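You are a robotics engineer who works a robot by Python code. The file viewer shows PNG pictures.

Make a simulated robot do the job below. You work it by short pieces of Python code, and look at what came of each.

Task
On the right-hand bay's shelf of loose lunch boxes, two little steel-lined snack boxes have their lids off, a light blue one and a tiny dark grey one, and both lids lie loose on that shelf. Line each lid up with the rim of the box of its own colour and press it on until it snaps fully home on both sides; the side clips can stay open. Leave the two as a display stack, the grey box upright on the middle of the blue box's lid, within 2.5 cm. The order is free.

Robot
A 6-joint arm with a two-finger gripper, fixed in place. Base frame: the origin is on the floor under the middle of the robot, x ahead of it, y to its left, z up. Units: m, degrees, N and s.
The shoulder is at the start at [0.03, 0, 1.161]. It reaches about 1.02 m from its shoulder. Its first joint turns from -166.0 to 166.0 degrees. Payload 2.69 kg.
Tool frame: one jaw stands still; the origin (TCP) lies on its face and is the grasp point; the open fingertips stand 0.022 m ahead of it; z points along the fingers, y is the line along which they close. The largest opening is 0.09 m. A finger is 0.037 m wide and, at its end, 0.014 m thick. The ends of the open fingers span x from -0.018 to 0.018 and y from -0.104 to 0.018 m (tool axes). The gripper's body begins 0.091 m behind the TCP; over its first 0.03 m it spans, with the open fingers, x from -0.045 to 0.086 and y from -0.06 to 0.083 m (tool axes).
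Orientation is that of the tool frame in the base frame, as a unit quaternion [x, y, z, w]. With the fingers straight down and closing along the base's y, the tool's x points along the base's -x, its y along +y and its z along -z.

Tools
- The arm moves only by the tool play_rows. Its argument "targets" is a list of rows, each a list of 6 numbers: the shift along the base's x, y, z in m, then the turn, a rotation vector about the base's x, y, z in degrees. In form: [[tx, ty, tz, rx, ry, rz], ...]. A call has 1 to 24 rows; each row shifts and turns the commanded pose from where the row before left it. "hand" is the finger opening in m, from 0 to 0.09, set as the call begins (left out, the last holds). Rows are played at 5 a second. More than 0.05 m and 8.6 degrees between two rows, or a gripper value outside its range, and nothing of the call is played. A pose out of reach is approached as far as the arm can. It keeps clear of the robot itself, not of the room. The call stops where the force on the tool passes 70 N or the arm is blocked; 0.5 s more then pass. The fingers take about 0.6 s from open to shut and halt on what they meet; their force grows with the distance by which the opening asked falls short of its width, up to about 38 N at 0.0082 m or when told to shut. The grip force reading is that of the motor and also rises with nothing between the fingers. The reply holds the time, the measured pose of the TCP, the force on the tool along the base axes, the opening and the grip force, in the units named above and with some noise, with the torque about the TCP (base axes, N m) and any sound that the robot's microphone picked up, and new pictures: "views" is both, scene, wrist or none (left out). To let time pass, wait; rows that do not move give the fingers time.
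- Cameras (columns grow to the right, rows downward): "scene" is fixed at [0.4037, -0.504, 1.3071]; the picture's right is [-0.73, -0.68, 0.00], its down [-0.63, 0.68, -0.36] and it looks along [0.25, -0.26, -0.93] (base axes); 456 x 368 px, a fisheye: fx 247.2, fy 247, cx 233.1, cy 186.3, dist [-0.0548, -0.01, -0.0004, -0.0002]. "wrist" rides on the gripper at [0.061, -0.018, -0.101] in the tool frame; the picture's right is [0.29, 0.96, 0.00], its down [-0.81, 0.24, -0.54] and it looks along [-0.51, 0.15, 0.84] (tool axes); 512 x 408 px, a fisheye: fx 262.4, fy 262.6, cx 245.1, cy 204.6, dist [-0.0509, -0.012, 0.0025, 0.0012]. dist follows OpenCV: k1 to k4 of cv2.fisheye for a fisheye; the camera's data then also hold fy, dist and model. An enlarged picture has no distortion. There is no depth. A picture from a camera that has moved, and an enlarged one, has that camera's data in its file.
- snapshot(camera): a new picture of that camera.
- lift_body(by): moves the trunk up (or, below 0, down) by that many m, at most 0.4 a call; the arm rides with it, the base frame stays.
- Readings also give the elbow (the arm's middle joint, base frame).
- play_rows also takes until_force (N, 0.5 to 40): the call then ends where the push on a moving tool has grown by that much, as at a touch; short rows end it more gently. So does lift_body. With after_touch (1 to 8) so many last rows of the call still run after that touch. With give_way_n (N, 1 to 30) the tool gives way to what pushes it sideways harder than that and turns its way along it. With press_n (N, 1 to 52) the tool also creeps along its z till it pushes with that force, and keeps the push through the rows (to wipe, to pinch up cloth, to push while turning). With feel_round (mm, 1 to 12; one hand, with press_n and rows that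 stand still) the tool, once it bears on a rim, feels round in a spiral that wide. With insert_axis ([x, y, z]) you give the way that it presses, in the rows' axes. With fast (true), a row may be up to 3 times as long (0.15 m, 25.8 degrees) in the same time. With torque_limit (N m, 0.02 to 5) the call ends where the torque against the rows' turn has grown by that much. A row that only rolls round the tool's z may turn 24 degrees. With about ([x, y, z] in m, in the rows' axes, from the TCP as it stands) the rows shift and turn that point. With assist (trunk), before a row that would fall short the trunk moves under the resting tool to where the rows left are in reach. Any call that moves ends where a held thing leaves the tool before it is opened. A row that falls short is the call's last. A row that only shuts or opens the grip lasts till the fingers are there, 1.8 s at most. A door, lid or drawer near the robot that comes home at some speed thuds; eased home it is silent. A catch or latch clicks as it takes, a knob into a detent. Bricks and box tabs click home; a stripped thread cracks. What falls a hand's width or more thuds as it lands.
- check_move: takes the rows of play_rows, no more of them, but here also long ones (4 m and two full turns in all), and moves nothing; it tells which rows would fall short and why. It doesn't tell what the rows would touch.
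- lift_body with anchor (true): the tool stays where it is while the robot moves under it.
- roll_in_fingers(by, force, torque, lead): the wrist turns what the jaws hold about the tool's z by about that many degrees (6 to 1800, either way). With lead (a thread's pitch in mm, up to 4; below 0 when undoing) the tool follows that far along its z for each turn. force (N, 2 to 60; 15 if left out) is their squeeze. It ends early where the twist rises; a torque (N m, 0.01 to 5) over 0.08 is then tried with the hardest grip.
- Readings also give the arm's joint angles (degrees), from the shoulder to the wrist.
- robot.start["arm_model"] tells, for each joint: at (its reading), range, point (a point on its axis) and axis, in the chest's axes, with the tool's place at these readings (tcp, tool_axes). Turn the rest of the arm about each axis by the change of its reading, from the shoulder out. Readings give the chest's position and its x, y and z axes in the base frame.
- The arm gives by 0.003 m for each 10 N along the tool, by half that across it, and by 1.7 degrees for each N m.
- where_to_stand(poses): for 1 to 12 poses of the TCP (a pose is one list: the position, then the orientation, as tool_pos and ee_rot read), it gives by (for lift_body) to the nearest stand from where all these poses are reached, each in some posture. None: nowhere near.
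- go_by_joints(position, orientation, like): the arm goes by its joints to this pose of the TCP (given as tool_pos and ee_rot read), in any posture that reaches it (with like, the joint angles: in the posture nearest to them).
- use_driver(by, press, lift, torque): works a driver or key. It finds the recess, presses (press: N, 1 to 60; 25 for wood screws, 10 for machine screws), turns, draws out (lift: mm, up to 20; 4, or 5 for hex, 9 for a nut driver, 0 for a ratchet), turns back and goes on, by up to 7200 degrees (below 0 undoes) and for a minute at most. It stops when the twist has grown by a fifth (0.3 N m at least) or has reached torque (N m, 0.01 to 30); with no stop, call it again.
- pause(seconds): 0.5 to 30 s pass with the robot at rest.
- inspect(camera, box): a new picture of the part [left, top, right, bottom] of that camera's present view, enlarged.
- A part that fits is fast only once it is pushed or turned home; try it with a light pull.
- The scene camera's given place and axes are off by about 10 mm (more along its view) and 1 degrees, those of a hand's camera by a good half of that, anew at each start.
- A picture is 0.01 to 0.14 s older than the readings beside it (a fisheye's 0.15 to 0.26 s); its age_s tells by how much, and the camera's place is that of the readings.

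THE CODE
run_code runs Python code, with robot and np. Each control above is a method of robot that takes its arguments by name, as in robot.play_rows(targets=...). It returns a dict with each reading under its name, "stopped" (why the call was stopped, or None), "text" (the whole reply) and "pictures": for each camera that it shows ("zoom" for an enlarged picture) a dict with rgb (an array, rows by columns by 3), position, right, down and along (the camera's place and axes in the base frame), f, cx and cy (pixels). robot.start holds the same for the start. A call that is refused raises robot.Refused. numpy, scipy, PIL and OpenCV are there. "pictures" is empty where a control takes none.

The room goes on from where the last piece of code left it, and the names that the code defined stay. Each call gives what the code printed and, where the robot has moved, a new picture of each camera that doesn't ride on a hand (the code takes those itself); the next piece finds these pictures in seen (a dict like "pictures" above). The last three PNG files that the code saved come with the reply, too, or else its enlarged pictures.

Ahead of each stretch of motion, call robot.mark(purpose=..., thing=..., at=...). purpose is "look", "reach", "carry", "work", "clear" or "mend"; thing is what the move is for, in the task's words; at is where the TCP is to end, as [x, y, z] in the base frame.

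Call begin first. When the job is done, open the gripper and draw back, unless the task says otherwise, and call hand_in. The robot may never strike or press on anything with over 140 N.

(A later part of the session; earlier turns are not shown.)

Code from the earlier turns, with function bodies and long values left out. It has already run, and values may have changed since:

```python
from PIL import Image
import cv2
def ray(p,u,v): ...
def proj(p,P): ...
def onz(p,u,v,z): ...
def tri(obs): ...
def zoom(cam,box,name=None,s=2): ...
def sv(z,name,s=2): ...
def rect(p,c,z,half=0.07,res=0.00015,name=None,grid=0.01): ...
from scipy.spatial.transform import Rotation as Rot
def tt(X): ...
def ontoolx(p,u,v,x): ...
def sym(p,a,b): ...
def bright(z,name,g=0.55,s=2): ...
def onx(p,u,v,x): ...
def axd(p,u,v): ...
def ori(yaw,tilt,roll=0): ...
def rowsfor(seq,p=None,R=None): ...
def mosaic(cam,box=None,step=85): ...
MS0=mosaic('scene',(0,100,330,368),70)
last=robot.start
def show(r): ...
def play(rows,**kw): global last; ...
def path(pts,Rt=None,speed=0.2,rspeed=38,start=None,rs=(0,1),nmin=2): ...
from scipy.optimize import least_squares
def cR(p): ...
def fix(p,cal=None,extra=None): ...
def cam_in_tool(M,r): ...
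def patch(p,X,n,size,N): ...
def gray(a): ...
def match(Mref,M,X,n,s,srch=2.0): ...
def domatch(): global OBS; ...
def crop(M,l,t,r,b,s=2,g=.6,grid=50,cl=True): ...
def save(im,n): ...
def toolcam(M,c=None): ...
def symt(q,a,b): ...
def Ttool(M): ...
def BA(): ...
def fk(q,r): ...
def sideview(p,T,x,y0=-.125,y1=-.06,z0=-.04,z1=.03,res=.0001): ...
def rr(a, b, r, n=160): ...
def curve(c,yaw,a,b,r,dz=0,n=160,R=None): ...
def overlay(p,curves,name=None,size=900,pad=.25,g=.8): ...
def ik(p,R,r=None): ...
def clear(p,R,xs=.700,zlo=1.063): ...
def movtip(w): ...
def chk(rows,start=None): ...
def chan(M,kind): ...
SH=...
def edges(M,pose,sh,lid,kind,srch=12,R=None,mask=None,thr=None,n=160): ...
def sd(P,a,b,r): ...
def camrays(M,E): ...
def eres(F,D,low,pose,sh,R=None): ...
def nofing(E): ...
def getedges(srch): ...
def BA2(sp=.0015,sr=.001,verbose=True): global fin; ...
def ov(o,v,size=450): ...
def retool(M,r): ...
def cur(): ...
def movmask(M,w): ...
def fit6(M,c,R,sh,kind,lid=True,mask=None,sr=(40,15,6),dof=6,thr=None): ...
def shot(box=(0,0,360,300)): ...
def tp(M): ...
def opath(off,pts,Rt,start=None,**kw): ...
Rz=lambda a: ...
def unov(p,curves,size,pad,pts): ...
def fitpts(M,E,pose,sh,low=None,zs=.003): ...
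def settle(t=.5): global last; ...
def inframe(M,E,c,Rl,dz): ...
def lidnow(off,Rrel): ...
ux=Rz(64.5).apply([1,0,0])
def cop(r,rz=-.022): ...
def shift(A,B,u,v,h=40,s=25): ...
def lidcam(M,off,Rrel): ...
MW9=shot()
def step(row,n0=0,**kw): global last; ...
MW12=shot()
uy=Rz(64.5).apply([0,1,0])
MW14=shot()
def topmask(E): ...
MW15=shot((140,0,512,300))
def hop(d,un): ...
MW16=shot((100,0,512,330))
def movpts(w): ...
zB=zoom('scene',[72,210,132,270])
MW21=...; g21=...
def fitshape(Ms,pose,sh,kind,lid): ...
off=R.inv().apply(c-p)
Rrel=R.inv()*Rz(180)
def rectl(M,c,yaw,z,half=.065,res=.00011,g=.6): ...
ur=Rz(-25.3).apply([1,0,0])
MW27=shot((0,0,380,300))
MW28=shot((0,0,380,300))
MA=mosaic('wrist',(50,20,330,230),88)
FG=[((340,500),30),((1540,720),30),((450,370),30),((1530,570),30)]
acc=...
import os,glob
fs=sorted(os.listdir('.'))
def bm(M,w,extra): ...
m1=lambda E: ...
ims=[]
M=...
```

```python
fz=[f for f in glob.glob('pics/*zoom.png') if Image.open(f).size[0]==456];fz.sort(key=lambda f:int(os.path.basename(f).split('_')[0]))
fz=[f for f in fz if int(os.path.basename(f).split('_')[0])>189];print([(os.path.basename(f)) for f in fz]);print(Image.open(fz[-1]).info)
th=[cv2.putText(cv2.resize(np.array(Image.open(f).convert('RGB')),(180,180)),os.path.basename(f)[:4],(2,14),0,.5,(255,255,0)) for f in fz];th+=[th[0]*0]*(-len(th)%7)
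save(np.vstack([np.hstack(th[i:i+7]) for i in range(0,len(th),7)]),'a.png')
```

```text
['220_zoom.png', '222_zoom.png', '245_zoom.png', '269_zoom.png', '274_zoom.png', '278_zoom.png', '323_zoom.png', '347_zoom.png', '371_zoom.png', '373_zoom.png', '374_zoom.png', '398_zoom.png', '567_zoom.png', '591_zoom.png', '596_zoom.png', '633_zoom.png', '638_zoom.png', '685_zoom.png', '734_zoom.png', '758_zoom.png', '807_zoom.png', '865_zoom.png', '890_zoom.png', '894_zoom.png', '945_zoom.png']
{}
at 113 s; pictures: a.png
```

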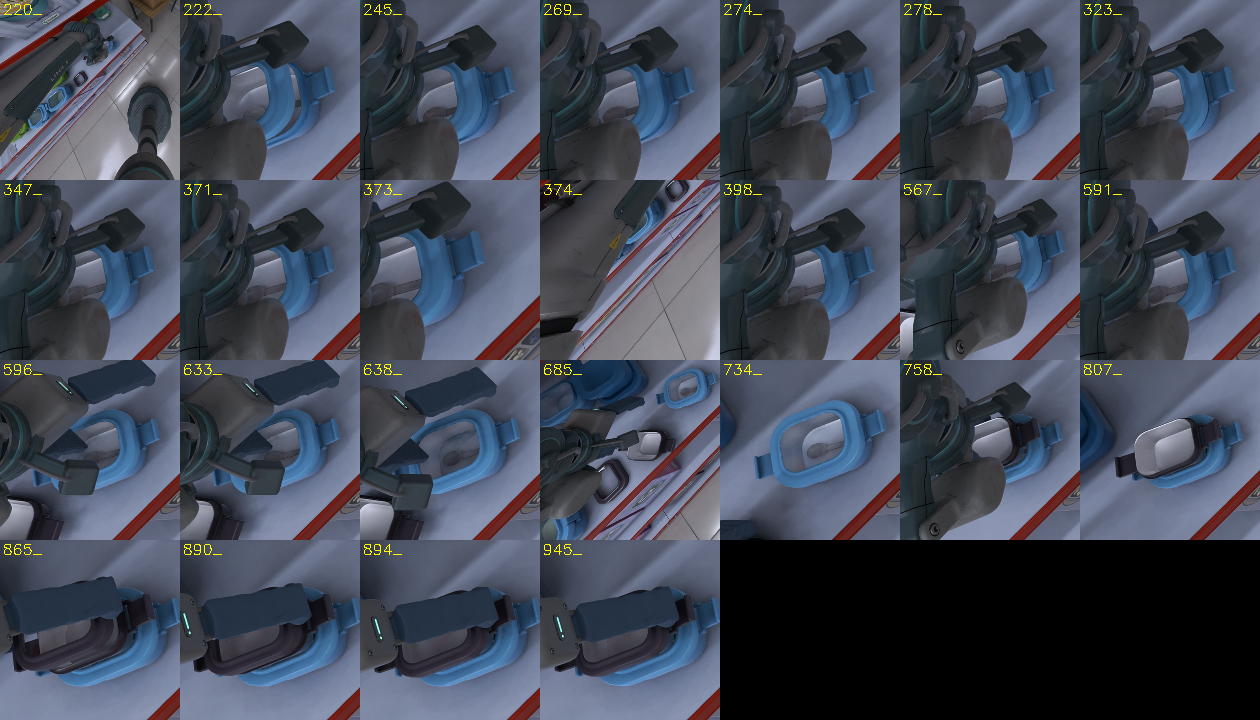

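```python
boxes={(80,205,135,260):[274,278,323,347,371,398,591],(72,205,135,268):[596,633,638],(72,210,132,270):[734],(65,200,135,270):[758,807],(72,208,125,262):[865,890,894,945]}
RI={}
for b,ids in boxes.items():
    z=zoom('scene',list(b));z['cam']='scene'
    for i in ids+(['now'] if b==(72,208,125,262) else []):
        q=dict(z)
        if i!='now': q['rgb']=np.array(Image.open(f'pics/{i}_zoom.png').convert('RGB'))
        n=1000;ii,jj=np.mgrid[0:n,0:n];P=Rz(64.5).apply(np.c_[(jj*.0001-.09).ravel(),(.055-ii*.0001).ravel(),np.zeros(n*n)])+[.683,-.3333,.80]
        uv=proj(fix(q),P).astype(np.float32);RI[i]={'rgb':cv2.remap(q['rgb'],uv[:,0].reshape(n,n),uv[:,1].reshape(n,n),cv2.INTER_CUBIC)}
def grad(M):
    g=cv2.GaussianBlur(M['rgb'].astype(np.float32),(0,0),3);g=np.log(g+10);m=np.sqrt((cv2.Sobel(g,-1,1,0)**2+cv2.Sobel(g,-1,0,1)**2).sum(2));m=np.clip(np.sqrt(m)*500,0,255).astype(np.uint8);return {'rgb':np.dstack([m]*3)}
GI={k:grad(v) for k,v in RI.items()}
save(np.hstack([cv2.resize(RI[k]['rgb'],(430,430)) for k in(347,734,'now')]),'a.png')
for k in GI:
    a=shift(GI[734],GI[k],340,380,h=45,s=30);b=shift(GI[734],GI[k],130,410,h=55,s=30);c=shift(GI[734],GI[k],660,380,h=70,s=30);d=shift(GI[734],GI[k],450,280,h=60,s=30)
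    print(k,'lug',a,'clip',b,'window',c,'skirt',d,' window-clip (0.1mm)',c[0]-b[0],c[1]-b[1],' skirt-clip',d[0]-b[0],d[1]-b[1])
```

```text
274 lug (10, -12, 0.87) clip (10, -11, 0.85) window (6, -13, 0.87) skirt (9, -16, 0.85)  window-clip (0.1mm) -4 -2  skirt-clip -1 -5
278 lug (5, -4, 0.9) clip (6, -2, 0.85) window (1, -6, 0.79) skirt (6, -11, 0.84)  window-clip (0.1mm) -5 -4  skirt-clip 0 -9
323 lug (7, -8, 0.88) clip (8, -5, 0.87) window (30, -5, 0.78) skirt (30, -8, 0.61)  window-clip (0.1mm) 22 0  skirt-clip 22 -3
347 lug (12, -2, 0.89) clip (12, -1, 0.85) window (13, -5, 0.81) skirt (12, -3, 0.81)  window-clip (0.1mm) 1 -4  skirt-clip 0 -2
371 lug (14, 1, 0.91) clip (13, 2, 0.87) window (14, -1, 0.85) skirt (15, -3, 0.82)  window-clip (0.1mm) 1 -3  skirt-clip 2 -5
398 lug (7, -6, 0.88) clip (7, -5, 0.87) window (23, -6, 0.81) skirt (26, -11, 0.79)  window-clip (0.1mm) 16 -1  skirt-clip 19 -6
591 lug (0, -13, 0.9) clip (-1, -13, 0.86) window (-2, -11, 0.84) skirt (-3, -9, 0.84)  window-clip (0.1mm) -1 2  skirt-clip -2 4
596 lug (0, -13, 0.89) clip (-1, -13, 0.9) window (-1, -11, 0.89) skirt (-3, -10, 0.89)  window-clip (0.1mm) 0 2  skirt-clip -2 3
633 lug (-2, -9, 0.91) clip (-2, -9, 0.89) window (-2, -7, 0.89) skirt (-4, -7, 0.87)  window-clip (0.1mm) 0 2  skirt-clip -2 2
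638 lug (-2, -3, 0.91) clip (-3, -3, 0.91) window (0, -3, 0.92) skirt (-1, -3, 0.93)  window-clip (0.1mm) 3 0  skirt-clip 2 0
734 lug (0, 0, 1.0) clip (0, 0, 1.0) window (0, 0, 1.0) skirt (0, 0, 1.0)  window-clip (0.1mm) 0 0  skirt-clip 0 0
758 lug (-2, -3, 0.85) clip (-3, -3, 0.86) window (-1, -2, 0.66) skirt (0, -6, 0.79)  window-clip (0.1mm) 2 1  skirt-clip 3 -3
807 lug (-2, -2, 0.9) clip (-3, -3, 0.89) window (0, -1, 0.61) skirt (-1, -5, 0.88)  window-clip (0.1mm) 3 2  skirt-clip 2 -2
865 lug (-3, -2, 0.9) clip (19, -2, 0.67) window (-1, -1, 0.59) skirt (-3, -2, 0.9)  window-clip (0.1mm) -20 1  skirt-clip -22 0
890 lug (-3, -2, 0.91) clip (19, -2, 0.67) window (0, -1, 0.59) skirt (-4, -1, 0.89)  window-clip (0.1mm) -19 1  skirt-clip -23 1
894 lug (-3, -2, 0.89) clip (18, -1, 0.67) window (-6, -1, 0.57) skirt (-4, -6, 0.9)  window-clip (0.1mm) -24 0  skirt-clip -22 -5
945 lug (-4, 1, 0.89) clip (18, 1, 0.67) window (-5, -2, 0.57) skirt (-5, -2, 0.89)  window-clip (0.1mm) -23 -3  skirt-clip -23 -3
now lug (-4, 4, 0.87) clip (17, 5, 0.67) window (-3, -2, 0.58) skirt (-6, 3, 0.9)  window-clip (0.1mm) -20 -7  skirt-clip -23 -2
at 113 s; pictures: a.png
```

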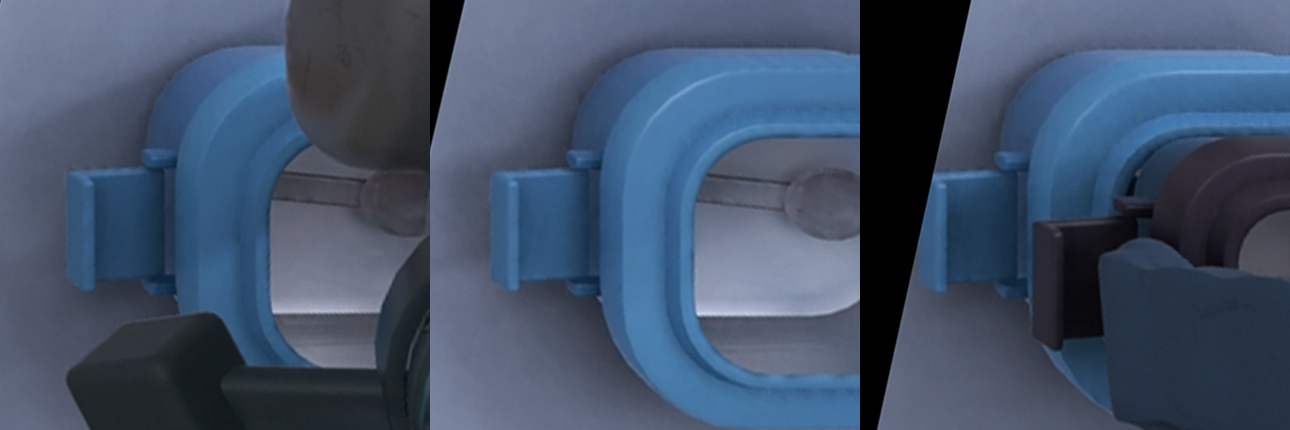

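```python
MW30=shot((30,0,350,240));p,R=tp(MW30);c=p+R.apply(off)
q=lidcam(MW30,off,Rrel)
def sub(A,B,u,v,h,s=16):
    T=gray(A['rgb'][v-h:v+h,u-h:u+h]);S=gray(B['rgb'][v-h-s:v+h+s,u-h-s:u+h+s]);c=cv2.matchTemplate(S,T,cv2.TM_CCOEFF_NORMED);i,j=np.unravel_index(c[1:-1,1:-1].argmax(),c[1:-1,1:-1].shape);i+=1;j+=1
    H=np.array([[c[i,j-1]-2*c[i,j]+c[i,j+1],(c[i+1,j+1]+c[i-1,j-1]-c[i+1,j-1]-c[i-1,j+1])/4],[0,c[i-1,j]-2*c[i,j]+c[i+1,j]]]);H[1,0]=H[0,1];g=np.array([c[i,j+1]-c[i,j-1],c[i+1,j]-c[i-1,j]])/2
    return np.array([j-s,i-s])-np.clip(np.linalg.solve(H,g),-1,1),round(float(c[i,j]),2)
PT=[((335,505),16,-.006),((352,483),14,-.012),((1545,722),16,-.006),((1538,698),14,-.012),((1472,880),16,-.006),((1375,612),14,-.012),((700,685),40,-.032),((1185,735),40,-.032)]
im=crop(MW30,280,280,1620,1060,1,grid=0)
for (u,v),h,z in PT: cv2.rectangle(im,(u-280-h,v-280-h),(u-280+h,v-280+h),(255,255,0),1)
save(im,'a.png')
for A,n in((MW27,'27'),(MW28,'28'),(MA,'A')):
    obs=[(onz(q,u,v,z),np.array([u,v])+sub(MW30,A,u,v,h)[0]) for (u,v),h,z in PT]
    f=lambda x: np.concatenate([proj(q,Rot.from_rotvec(x[3:]*20).apply(X)+x[:3])[0]-uv for X,uv in obs])
    s=least_squares(f,np.zeros(6),loss='soft_l1',f_scale=.5,x_scale=.001);sg=np.sqrt(np.diag(np.linalg.inv(s.jac.T@s.jac)))*.4
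    print(n,'box then - now, mm',(s.x[:3]*1e3).round(2),'deg',np.degrees(s.x[3:]*20).round(2),'sd',(sg[:3]*1e3).round(2),np.degrees(sg[3:]*20).round(2),s.fun.round(1))
    print('   lid',[sub(MW30,A,*uv,25)[0].round(1) for uv in[(600,530),(1210,660),(610,890),(1130,945)]])
```

```text
rot diff [-0.03 -0.04 -0.04] pos diff [ 0.0002 -0.0006  0.0011]
27 box then - now, mm [ 0.44 -0.98 -0.5 ] deg [ 0.07  0.1  -0.32] sd [0.08 0.05 0.06] [0.12 0.13 0.08] [ 0.4  0.2 -0.1 -0.3  0.4 -0.3 -0.  -0.5 -3.2  3.6 -0.1  0.4 -0.4  0.5  2.7 -2.3]
   lid [array([ 2.6, -3.4]), array([ 0.4, -0.5]), array([2.8, 0.9]), array([-10. ,   6.8])]
28 box then - now, mm [ 0.39 -0.74 -0.2 ] deg [-0.21  0.35 -0.37] sd [0.08 0.04 0.06] [0.08 0.13 0.08] [ 0.4  0.3 -0.  -0.3  0.7 -0.2  0.  -0.5 -2.8  3.6 -0.1  0.2 -0.9  0.2  0.6 -0.5]
   lid [array([ 2.3, -3.5]), array([-0.1, -1.5]), array([0.1, 2.6]), array([-8.5,  6.8])]
A box then - now, mm [ 0.41 -0.7  -0.02] deg [-0.24  0.37 -0.41] sd [0.09 0.04 0.06] [0.09 0.14 0.08] [ 0.4  0.3  0.  -0.3  0.8 -0.2  0.1 -0.4 -3.3  3.8 -0.2  0.3 -1.3  0.3  0.4 -0.9]
   lid [array([ 1.4, -2.1]), array([0.5, 0.3]), array([-3.2,  1.8]), array([-7.8,  7.5])]
at 113 s; pictures: a.png
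```

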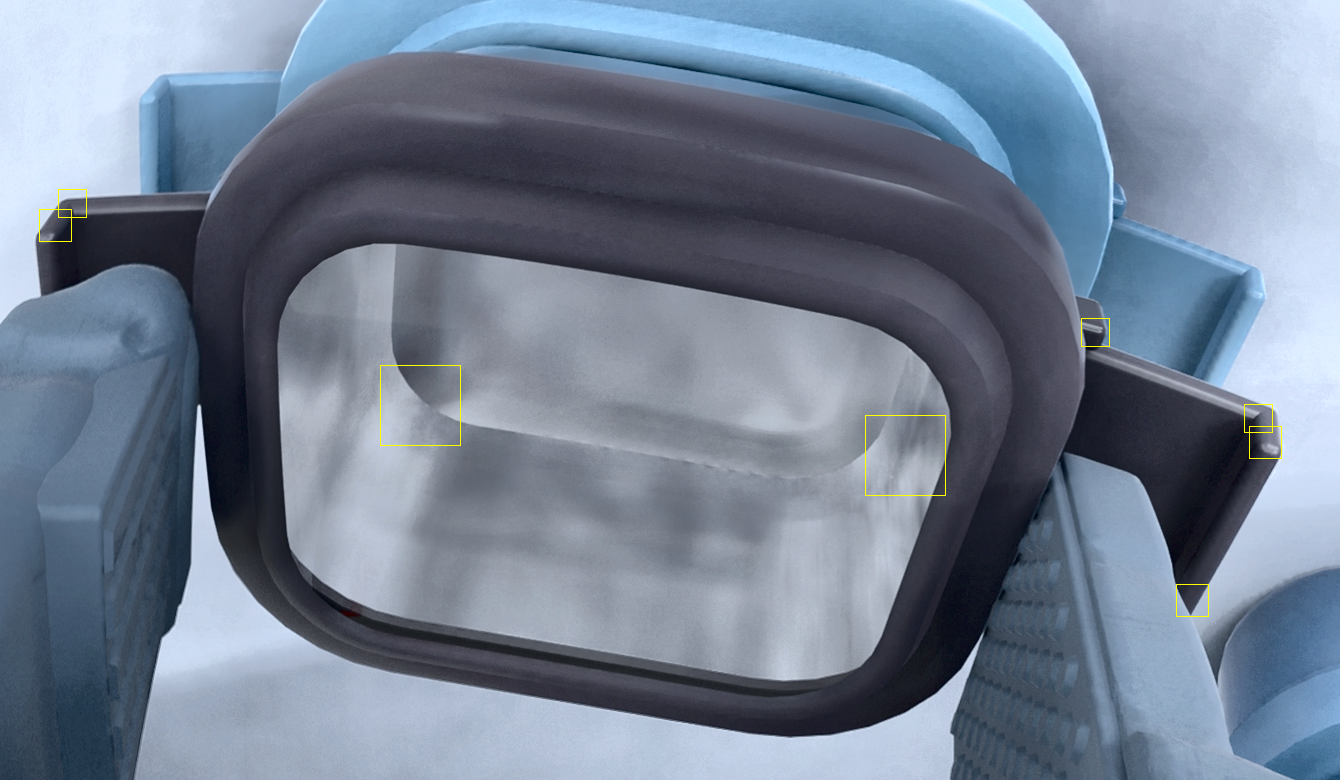

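```python
robot.mark(purpose='clear',thing='let go of the dark grey lid',at=[.703,-.297,.863])
un=-acc+[0,0,.0024,0,0,0]
play([un*.3]*2+[un*.2,un*.12,un*.08]+[[0]*6]*2);lidnow(off,Rrel)
if abs(last['mean force'][2])<4.5:
    play([[0]*6,np.r_[ux*.0025,0,0,0],[0]*6,[0]*6],hand=0.084)
MW31=shot((30,0,350,240));save(crop(MW31,200,80,1640,1100,.85,grid=0,cl=False),'a.png')
```

```text
{'stopped': None, 'clock': 114.0, 'tool_pos': [0.7028, -0.2997, 0.8615], 'ee_rot': [0.226, 0.963, 0.021, 0.146], 'contact_force': [0.2, -1.4, -0.1], 'wrist_torque': [0.02, -0.03, -0.01], 'width': 0.0775, 'gripper_force': 37.7, 'joint angles': [26.0, 60.2, 0.0, 74.4, 12.0, 29.9, -9.2]}
   mean force: [0.01, 0.07, -1.0] | joints allow a turn about the tool's z of: [180.0, -160.0]
held at [ 0.6821 -0.3325  0.8451] [64.4  -0.19  0.26]
{'stopped': None, 'clock': 115.4, 'tool_pos': [0.7028, -0.2973, 0.8618], 'ee_rot': [0.225, 0.963, 0.02, 0.146], 'contact_force': [0.4, -0.2, -0.9], 'wrist_torque': [-0.01, -0.01, -0.01], 'width': 0.0843, 'gripper_force': 0.1, 'joint angles': [25.8, 60.2, 0.0, 74.5, 12.0, 29.7, -9.2]}
   mean force: [0.02, -0.12, 0.22] | joints allow a turn about the tool's z of: [180.0, -160.0]
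rot diff [ 0.06 -0.1   0.21] pos diff [-0.0019 -0.0004  0.0004]
at 115 s; pictures: scene, a.png
```

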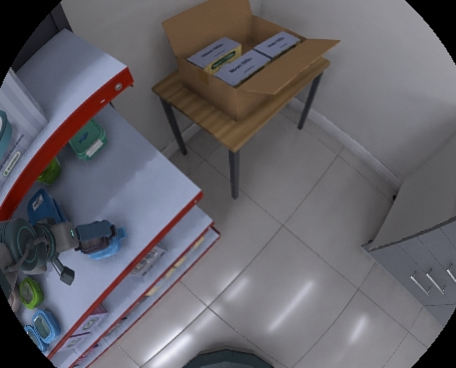

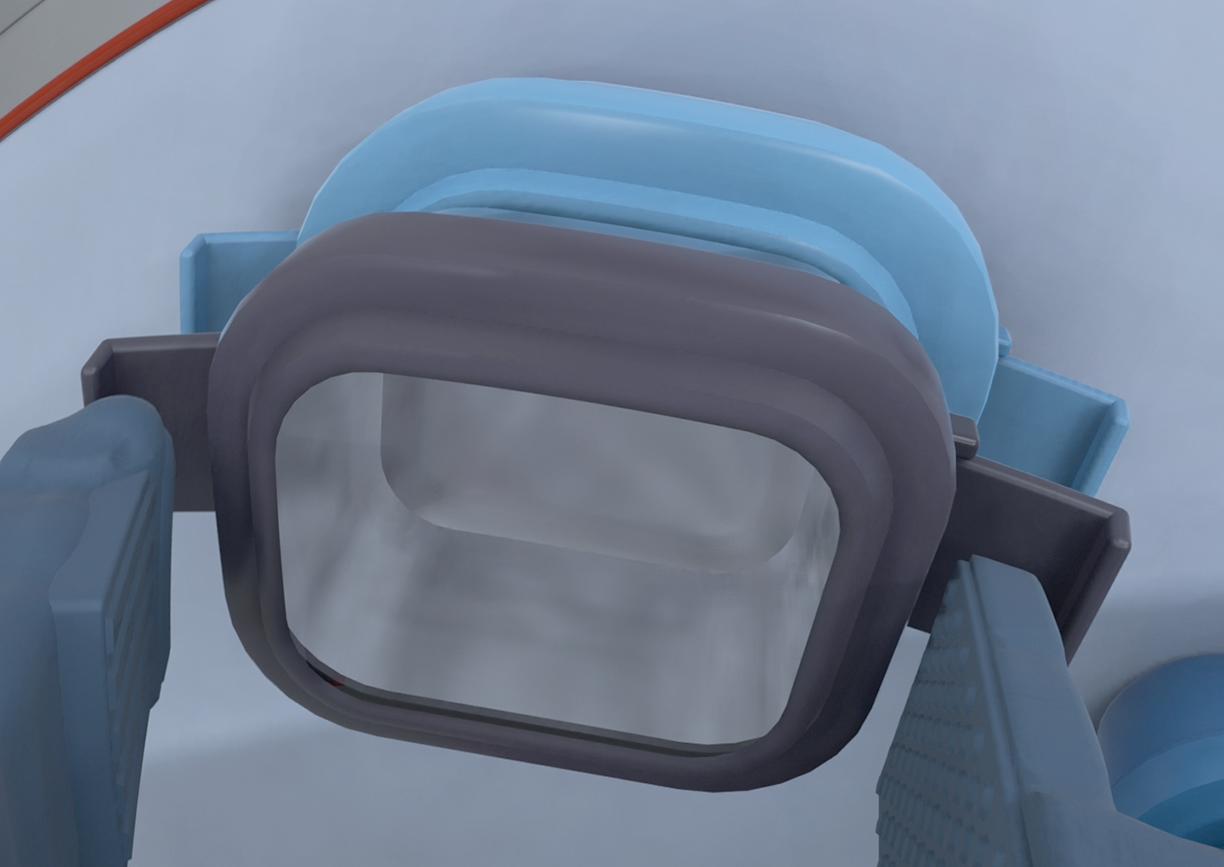

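```python
p,R=tp(MW31);Eo=np.array([.545,-.245,.905])
rows=path([p+[-.002,.001,.05],p+[-.02,.01,.055],Eo],R,start=(p,R),speed=.16)
print(np.cumsum(rows,0)[:5,:3].round(4))
if chk(rows)>.008:
    robot.mark(purpose='clear',thing='draw back from the display stack',at=[float(x) for x in Eo])
    play(rows+[[0]*6]*2)
    MF=shot((60,80,330,330));zF=zoom('scene',[65,200,135,270],'b.png');zF['cam']='scene'
    uv=proj(fix(MF),[.683,-.333,.81])[0]/5;zw=zoom('wrist',[int(uv[0]-80),int(uv[1]-80),int(uv[0]+80),int(uv[1]+80)]);bright(zw,'a.png',.7)
    MSF=mosaic('scene',(0,100,330,368),70)
    save(np.hstack([cv2.resize(M['rgb'][560:1840,0:1050],(656,800),interpolation=cv2.INTER_AREA) for M in(MS0,MSF)]),'c.png')
```

```text
[[-0.0003  0.0001  0.0055]
 [-0.0025  0.0011  0.0202]
 [-0.0135  0.0055  0.0381]
 [-0.0371  0.0138  0.0467]
 [-0.0645  0.0229  0.0485]]
clear [0.0189, 0.0175, 0.0131, 0.0045, 0.027, 0.0546, 0.08, 0.1006, 0.1137, 0.1186] every row is in reach
at 115 s; pictures: scene
```

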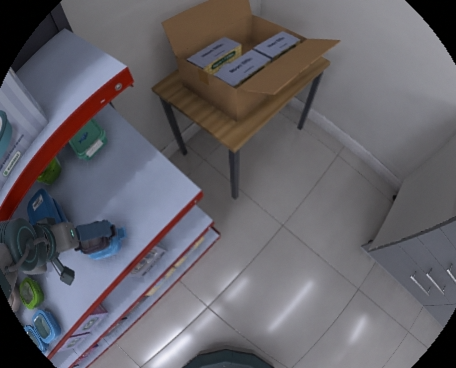

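```python
Eo=np.array([.545,-.24,.897])
rows=path([p+[-.002,.001,.036],p+[-.02,.01,.038],Eo],R,start=(p,R),speed=.16)
print(np.cumsum(rows,0)[:5,:3].round(4))
if chk(rows)>.008:
    robot.mark(purpose='clear',thing='draw back from the display stack',at=[float(x) for x in Eo])
    play(rows+[[0]*6]*2)
    MF=shot((60,80,330,330));zF=zoom('scene',[65,200,135,270],'b.png');zF['cam']='scene'
    uv=proj(fix(MF),[.683,-.333,.81])[0]/5;zw=zoom('wrist',[int(uv[0]-80),int(uv[1]-80),int(uv[0]+80),int(uv[1]+80)]);bright(zw,'a.png',.7)
    MSF=mosaic('scene',(0,100,330,368),70)
    save(np.hstack([cv2.resize(M['rgb'][560:1840,0:1050],(656,800),interpolation=cv2.INTER_AREA) for M in(MS0,MSF)]),'c.png')
```

```text
[[-0.0006  0.0003  0.0064]
 [-0.0068  0.003   0.0219]
 [-0.0275  0.0111  0.0321]
 [-0.055   0.0212  0.0353]
 [-0.0842  0.0317  0.036 ]]
clear [0.0192, 0.0218, 0.0191, 0.0235, 0.049, 0.0759, 0.0991, 0.1152, 0.1212] every row is in reach
{'stopped': None, 'clock': 117.7, 'tool_pos': [0.5443, -0.2385, 0.8969], 'ee_rot': [0.225, 0.963, 0.02, 0.147], 'contact_force': [-0.6, -0.4, 0.1], 'wrist_torque': [-0.04, 0.0, 0.0], 'width': 0.0843, 'gripper_force': 0.0, 'joint angles': [27.7, 40.7, 0.0, 112.3, 30.6, 12.7, -30.5]}
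   mean force: [-0.2, -0.14, 0.46] | joints allow a turn about the tool's z of: [200.0, -140.0]
rot diff [0.03 0.04 0.12] pos diff [-0.0025  0.0015  0.0001]
at 118 s; pictures: scene, b.png, a.png, c.png
```

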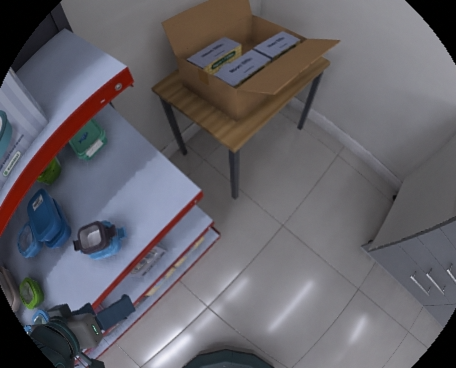

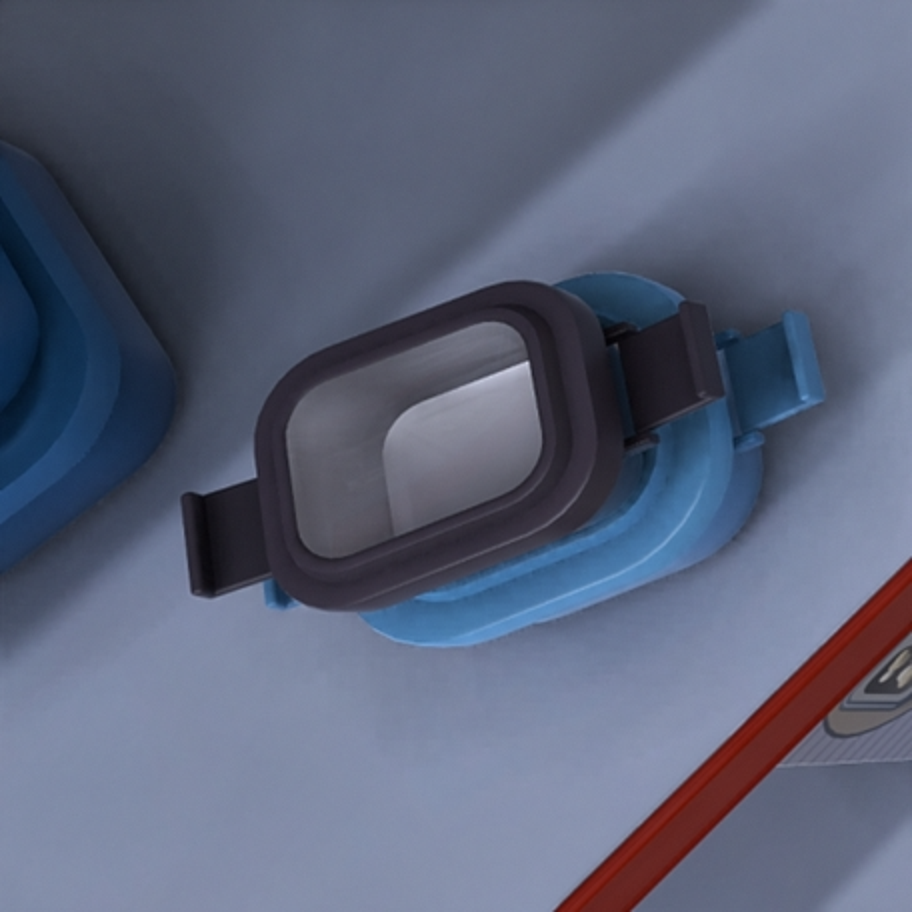

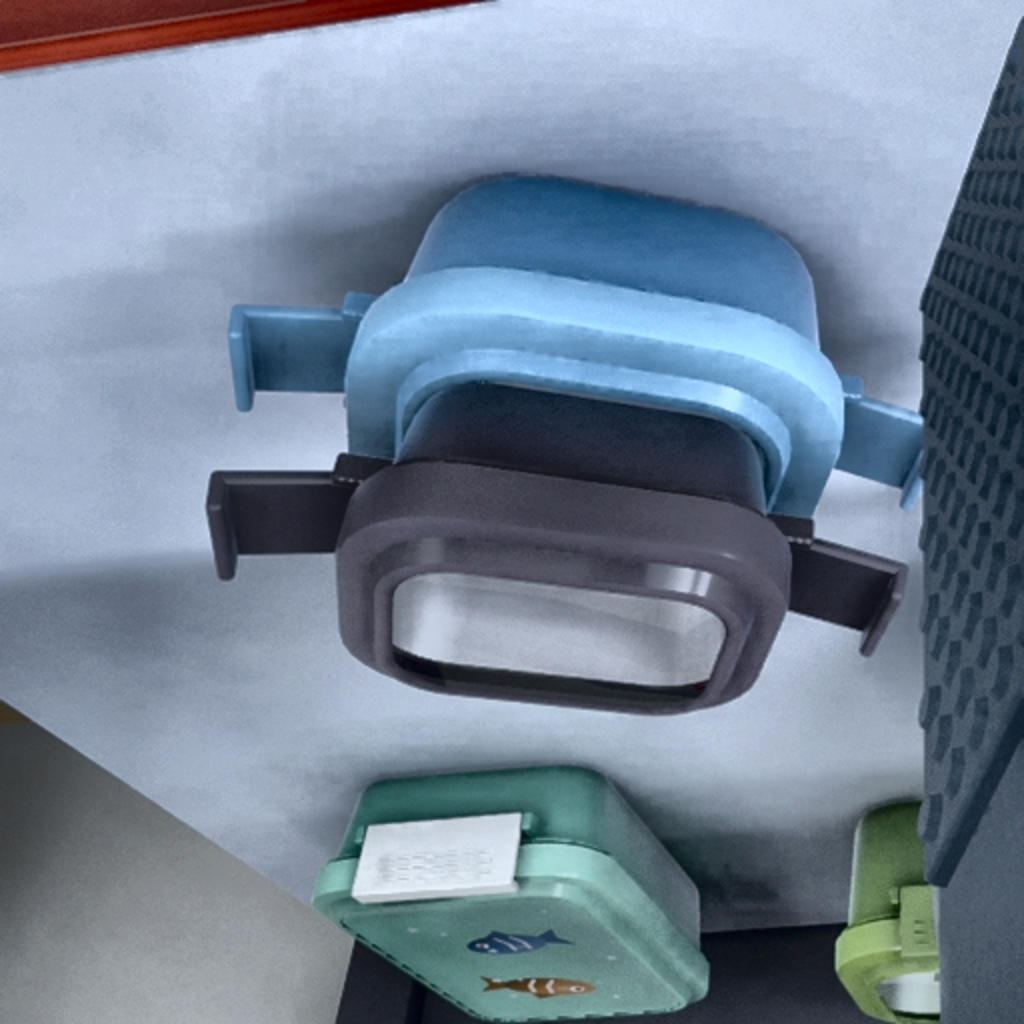

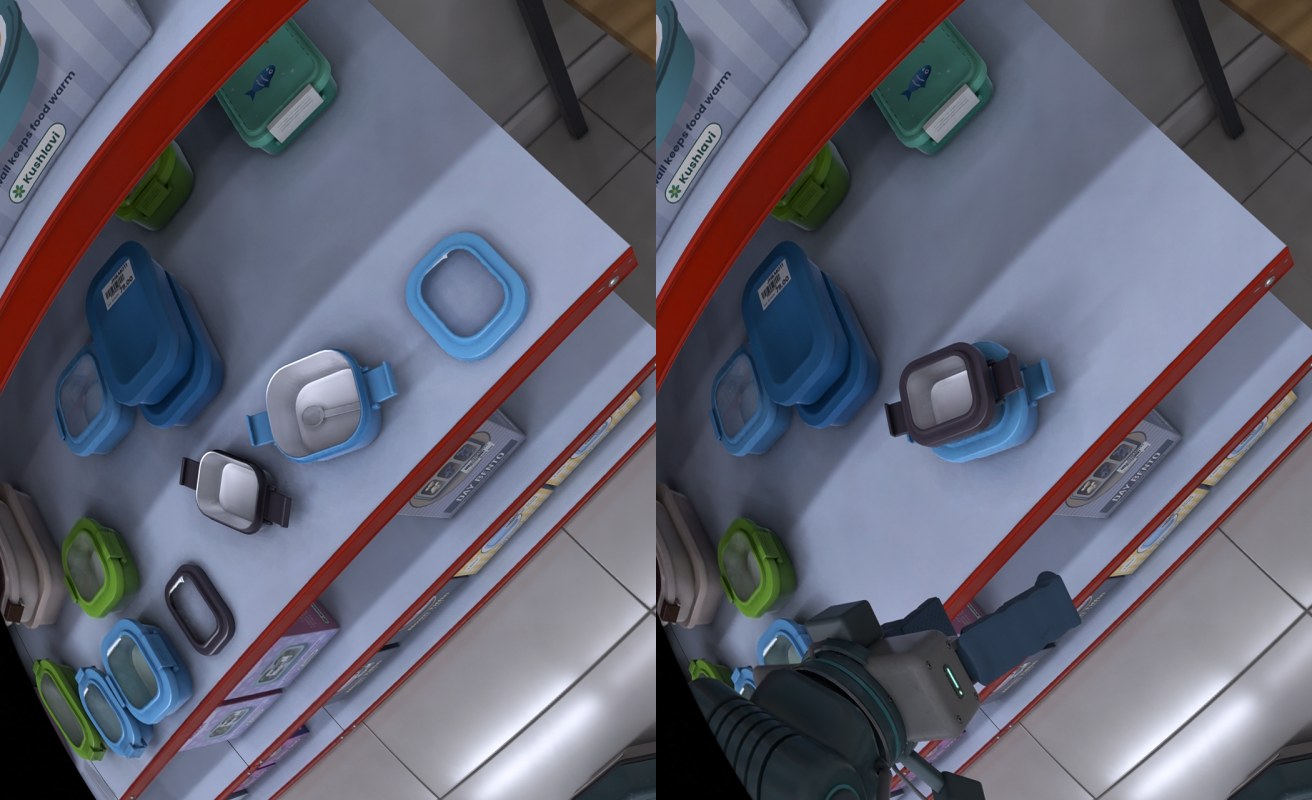

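```python
cg,Rgf=fit6(zF,[.682,-.3335,.845],Rz(64.5),SH['gl'],'dark',sr=(12,6),dof=4,mask=lambda E:(E[:,0]>140)&(E[:,0]<295))
cb,Rbf=fit6(zB,[.683,-.3335,.806],Rz(64.5),SH['bl'],'blue',sr=(12,6),dof=4)
o=fix(zF)['position'];atz=lambda c,z:o+(c-o)*(z-o[2])/(c[2]-o[2]);print('offset mm',((atz(cg,.8445)-atz(cb,.8057))[:2]*1e3).round(1))
def look(X,h=26):
    u,v=proj(fix(MF),X)[0]/5;z=zoom('wrist',[int(u-h),int(v-h),int(u+h),int(v+h)]);return cv2.resize((255*(z['rgb'][::-1,::-1]/255.)**.6).astype(np.uint8),(620,620),interpolation=cv2.INTER_CUBIC)
B=np.array([.683,-.3335,0])
save(np.vstack([np.hstack([look(B+ux*s*.03+uy*.025+[0,0,.835]) for s in(1,-1)]),np.hstack([look(B+ux*s*.036+uy*.03+[0,0,.796]) for s in(1,-1)])]),'a.png')
```

```text
fit n 133 res 0.35 [ 0.6734 -0.3383  0.8564] ypr [62.59  0.    0.  ]
fit n 197 res 0.1 [ 0.6816 -0.3347  0.8087] ypr [64.46  0.    0.  ]
offset mm [-2.8 -0.3]
at 118 s; pictures: a.png
```

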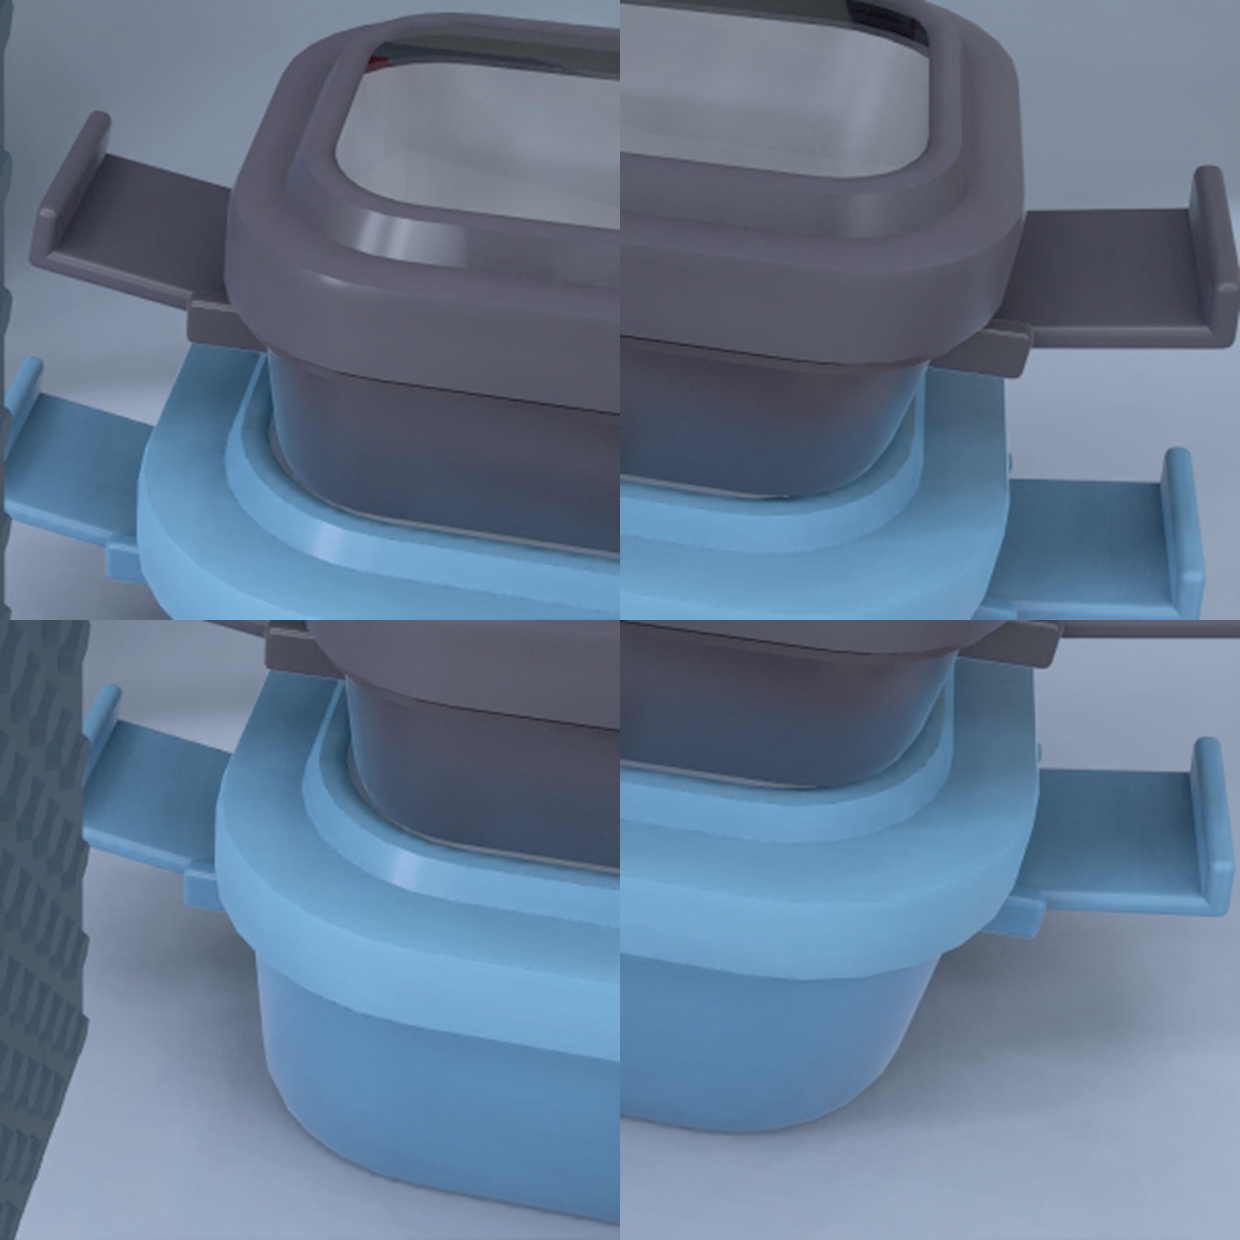

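```python
z1=zoom('scene',[76,216,122,256]);z1['cam']='scene'
def strip(M,c,z,half=.066,res=.0001,h=420,g=.55):
    im=rectl(M,c,64.5,z,half=half,res=res,g=g);n=len(im);return im[n//2-h:n//2+h]
save(strip(z1,[.6815,-.3335],.838),'a.png');save(strip(MW31,[.6815,-.333],.839),'b.png');save(strip(MW21,g21,g21[2]-.008),'c.png')
for M in(z1,MW31,MW21,MF): print(Rz(-64.5).apply(fix(M)['position']-[.6815,-.3335,.838]).round(4))
```

```text
[-0.2745  0.1797  0.4754]
[0.0127 0.0737 0.1002]
[-0.0708  0.0065  0.0864]
[-0.0022  0.2421  0.1353]
at 118 s; pictures: a.png, b.png, c.png
```

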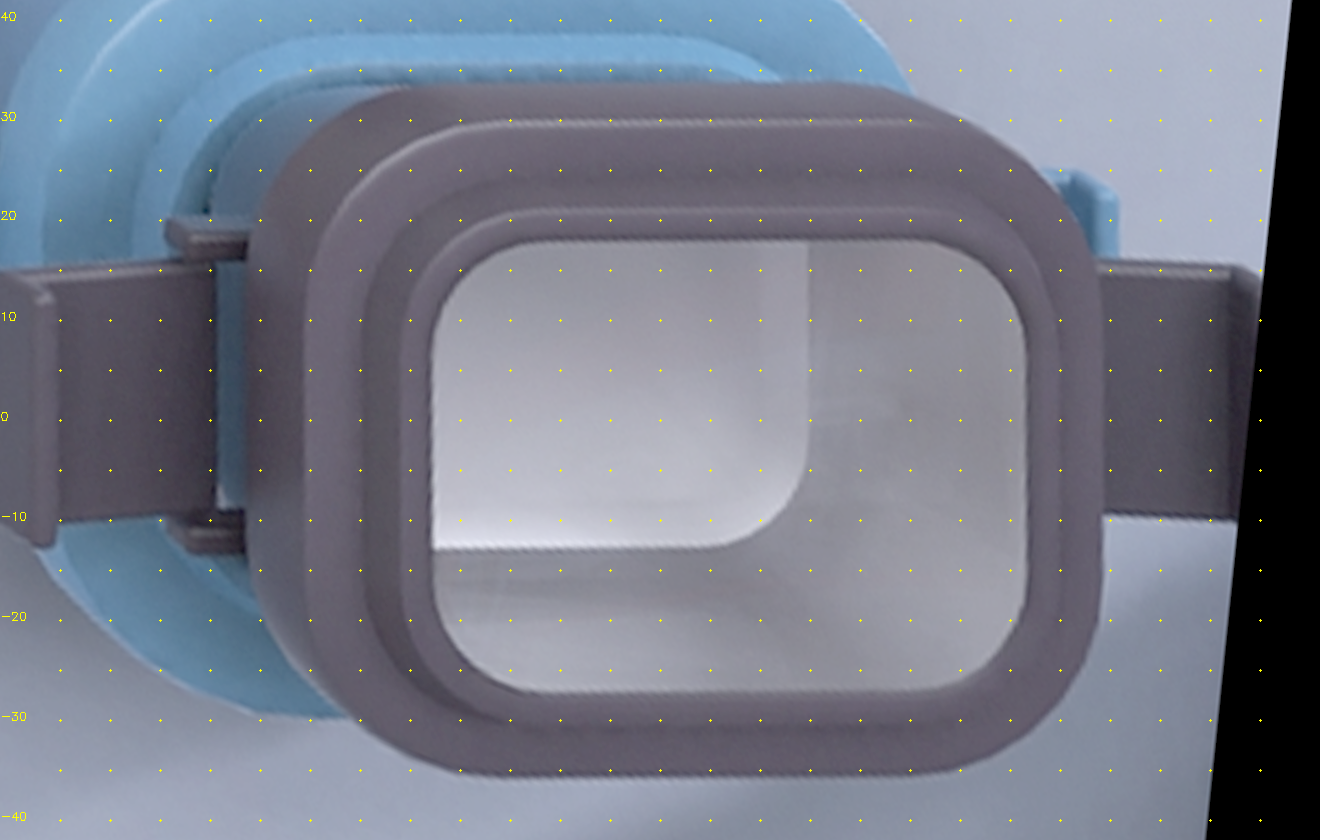

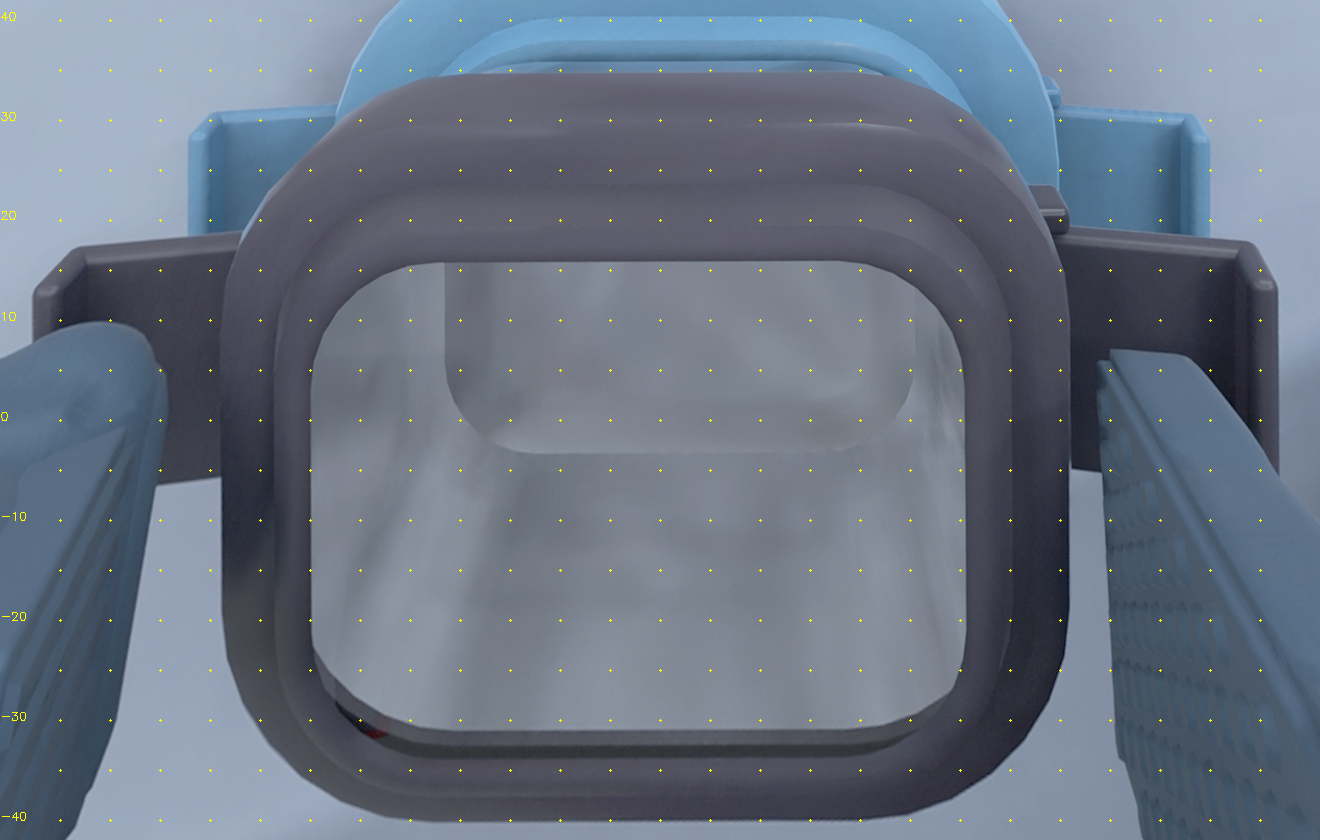

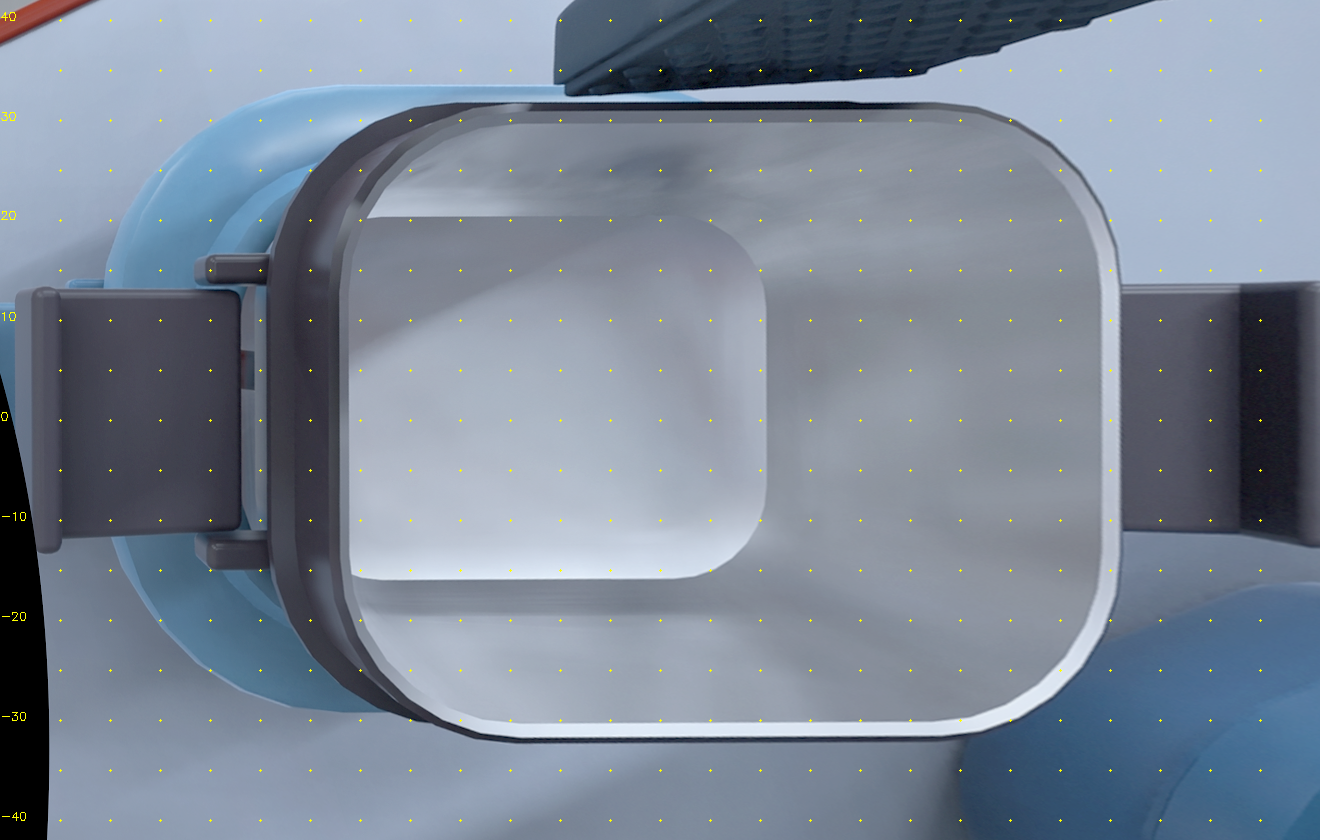

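```python
cB=[.683,-.3335]
save(np.vstack([strip(M,cB,.799,half=.08,res=.0001,h=330,g=.9) for M in(zB,MW16)]),'a.png')
save(np.vstack([strip(M,cB,.799,half=.08,res=.0001,h=330,g=.9) for M in(MW15,zF)]),'b.png')
for M in(zB,MW16,MW15): print(Rz(-64.5).apply(fix(M)['position']-[.683,-.3335,.799]).round(4))
```

```text
[-0.2751  0.1811  0.5144]
[-0.0254  0.0501  0.1163]
[-0.0516  0.0493  0.122 ]
at 118 s; pictures: a.png, b.png
```

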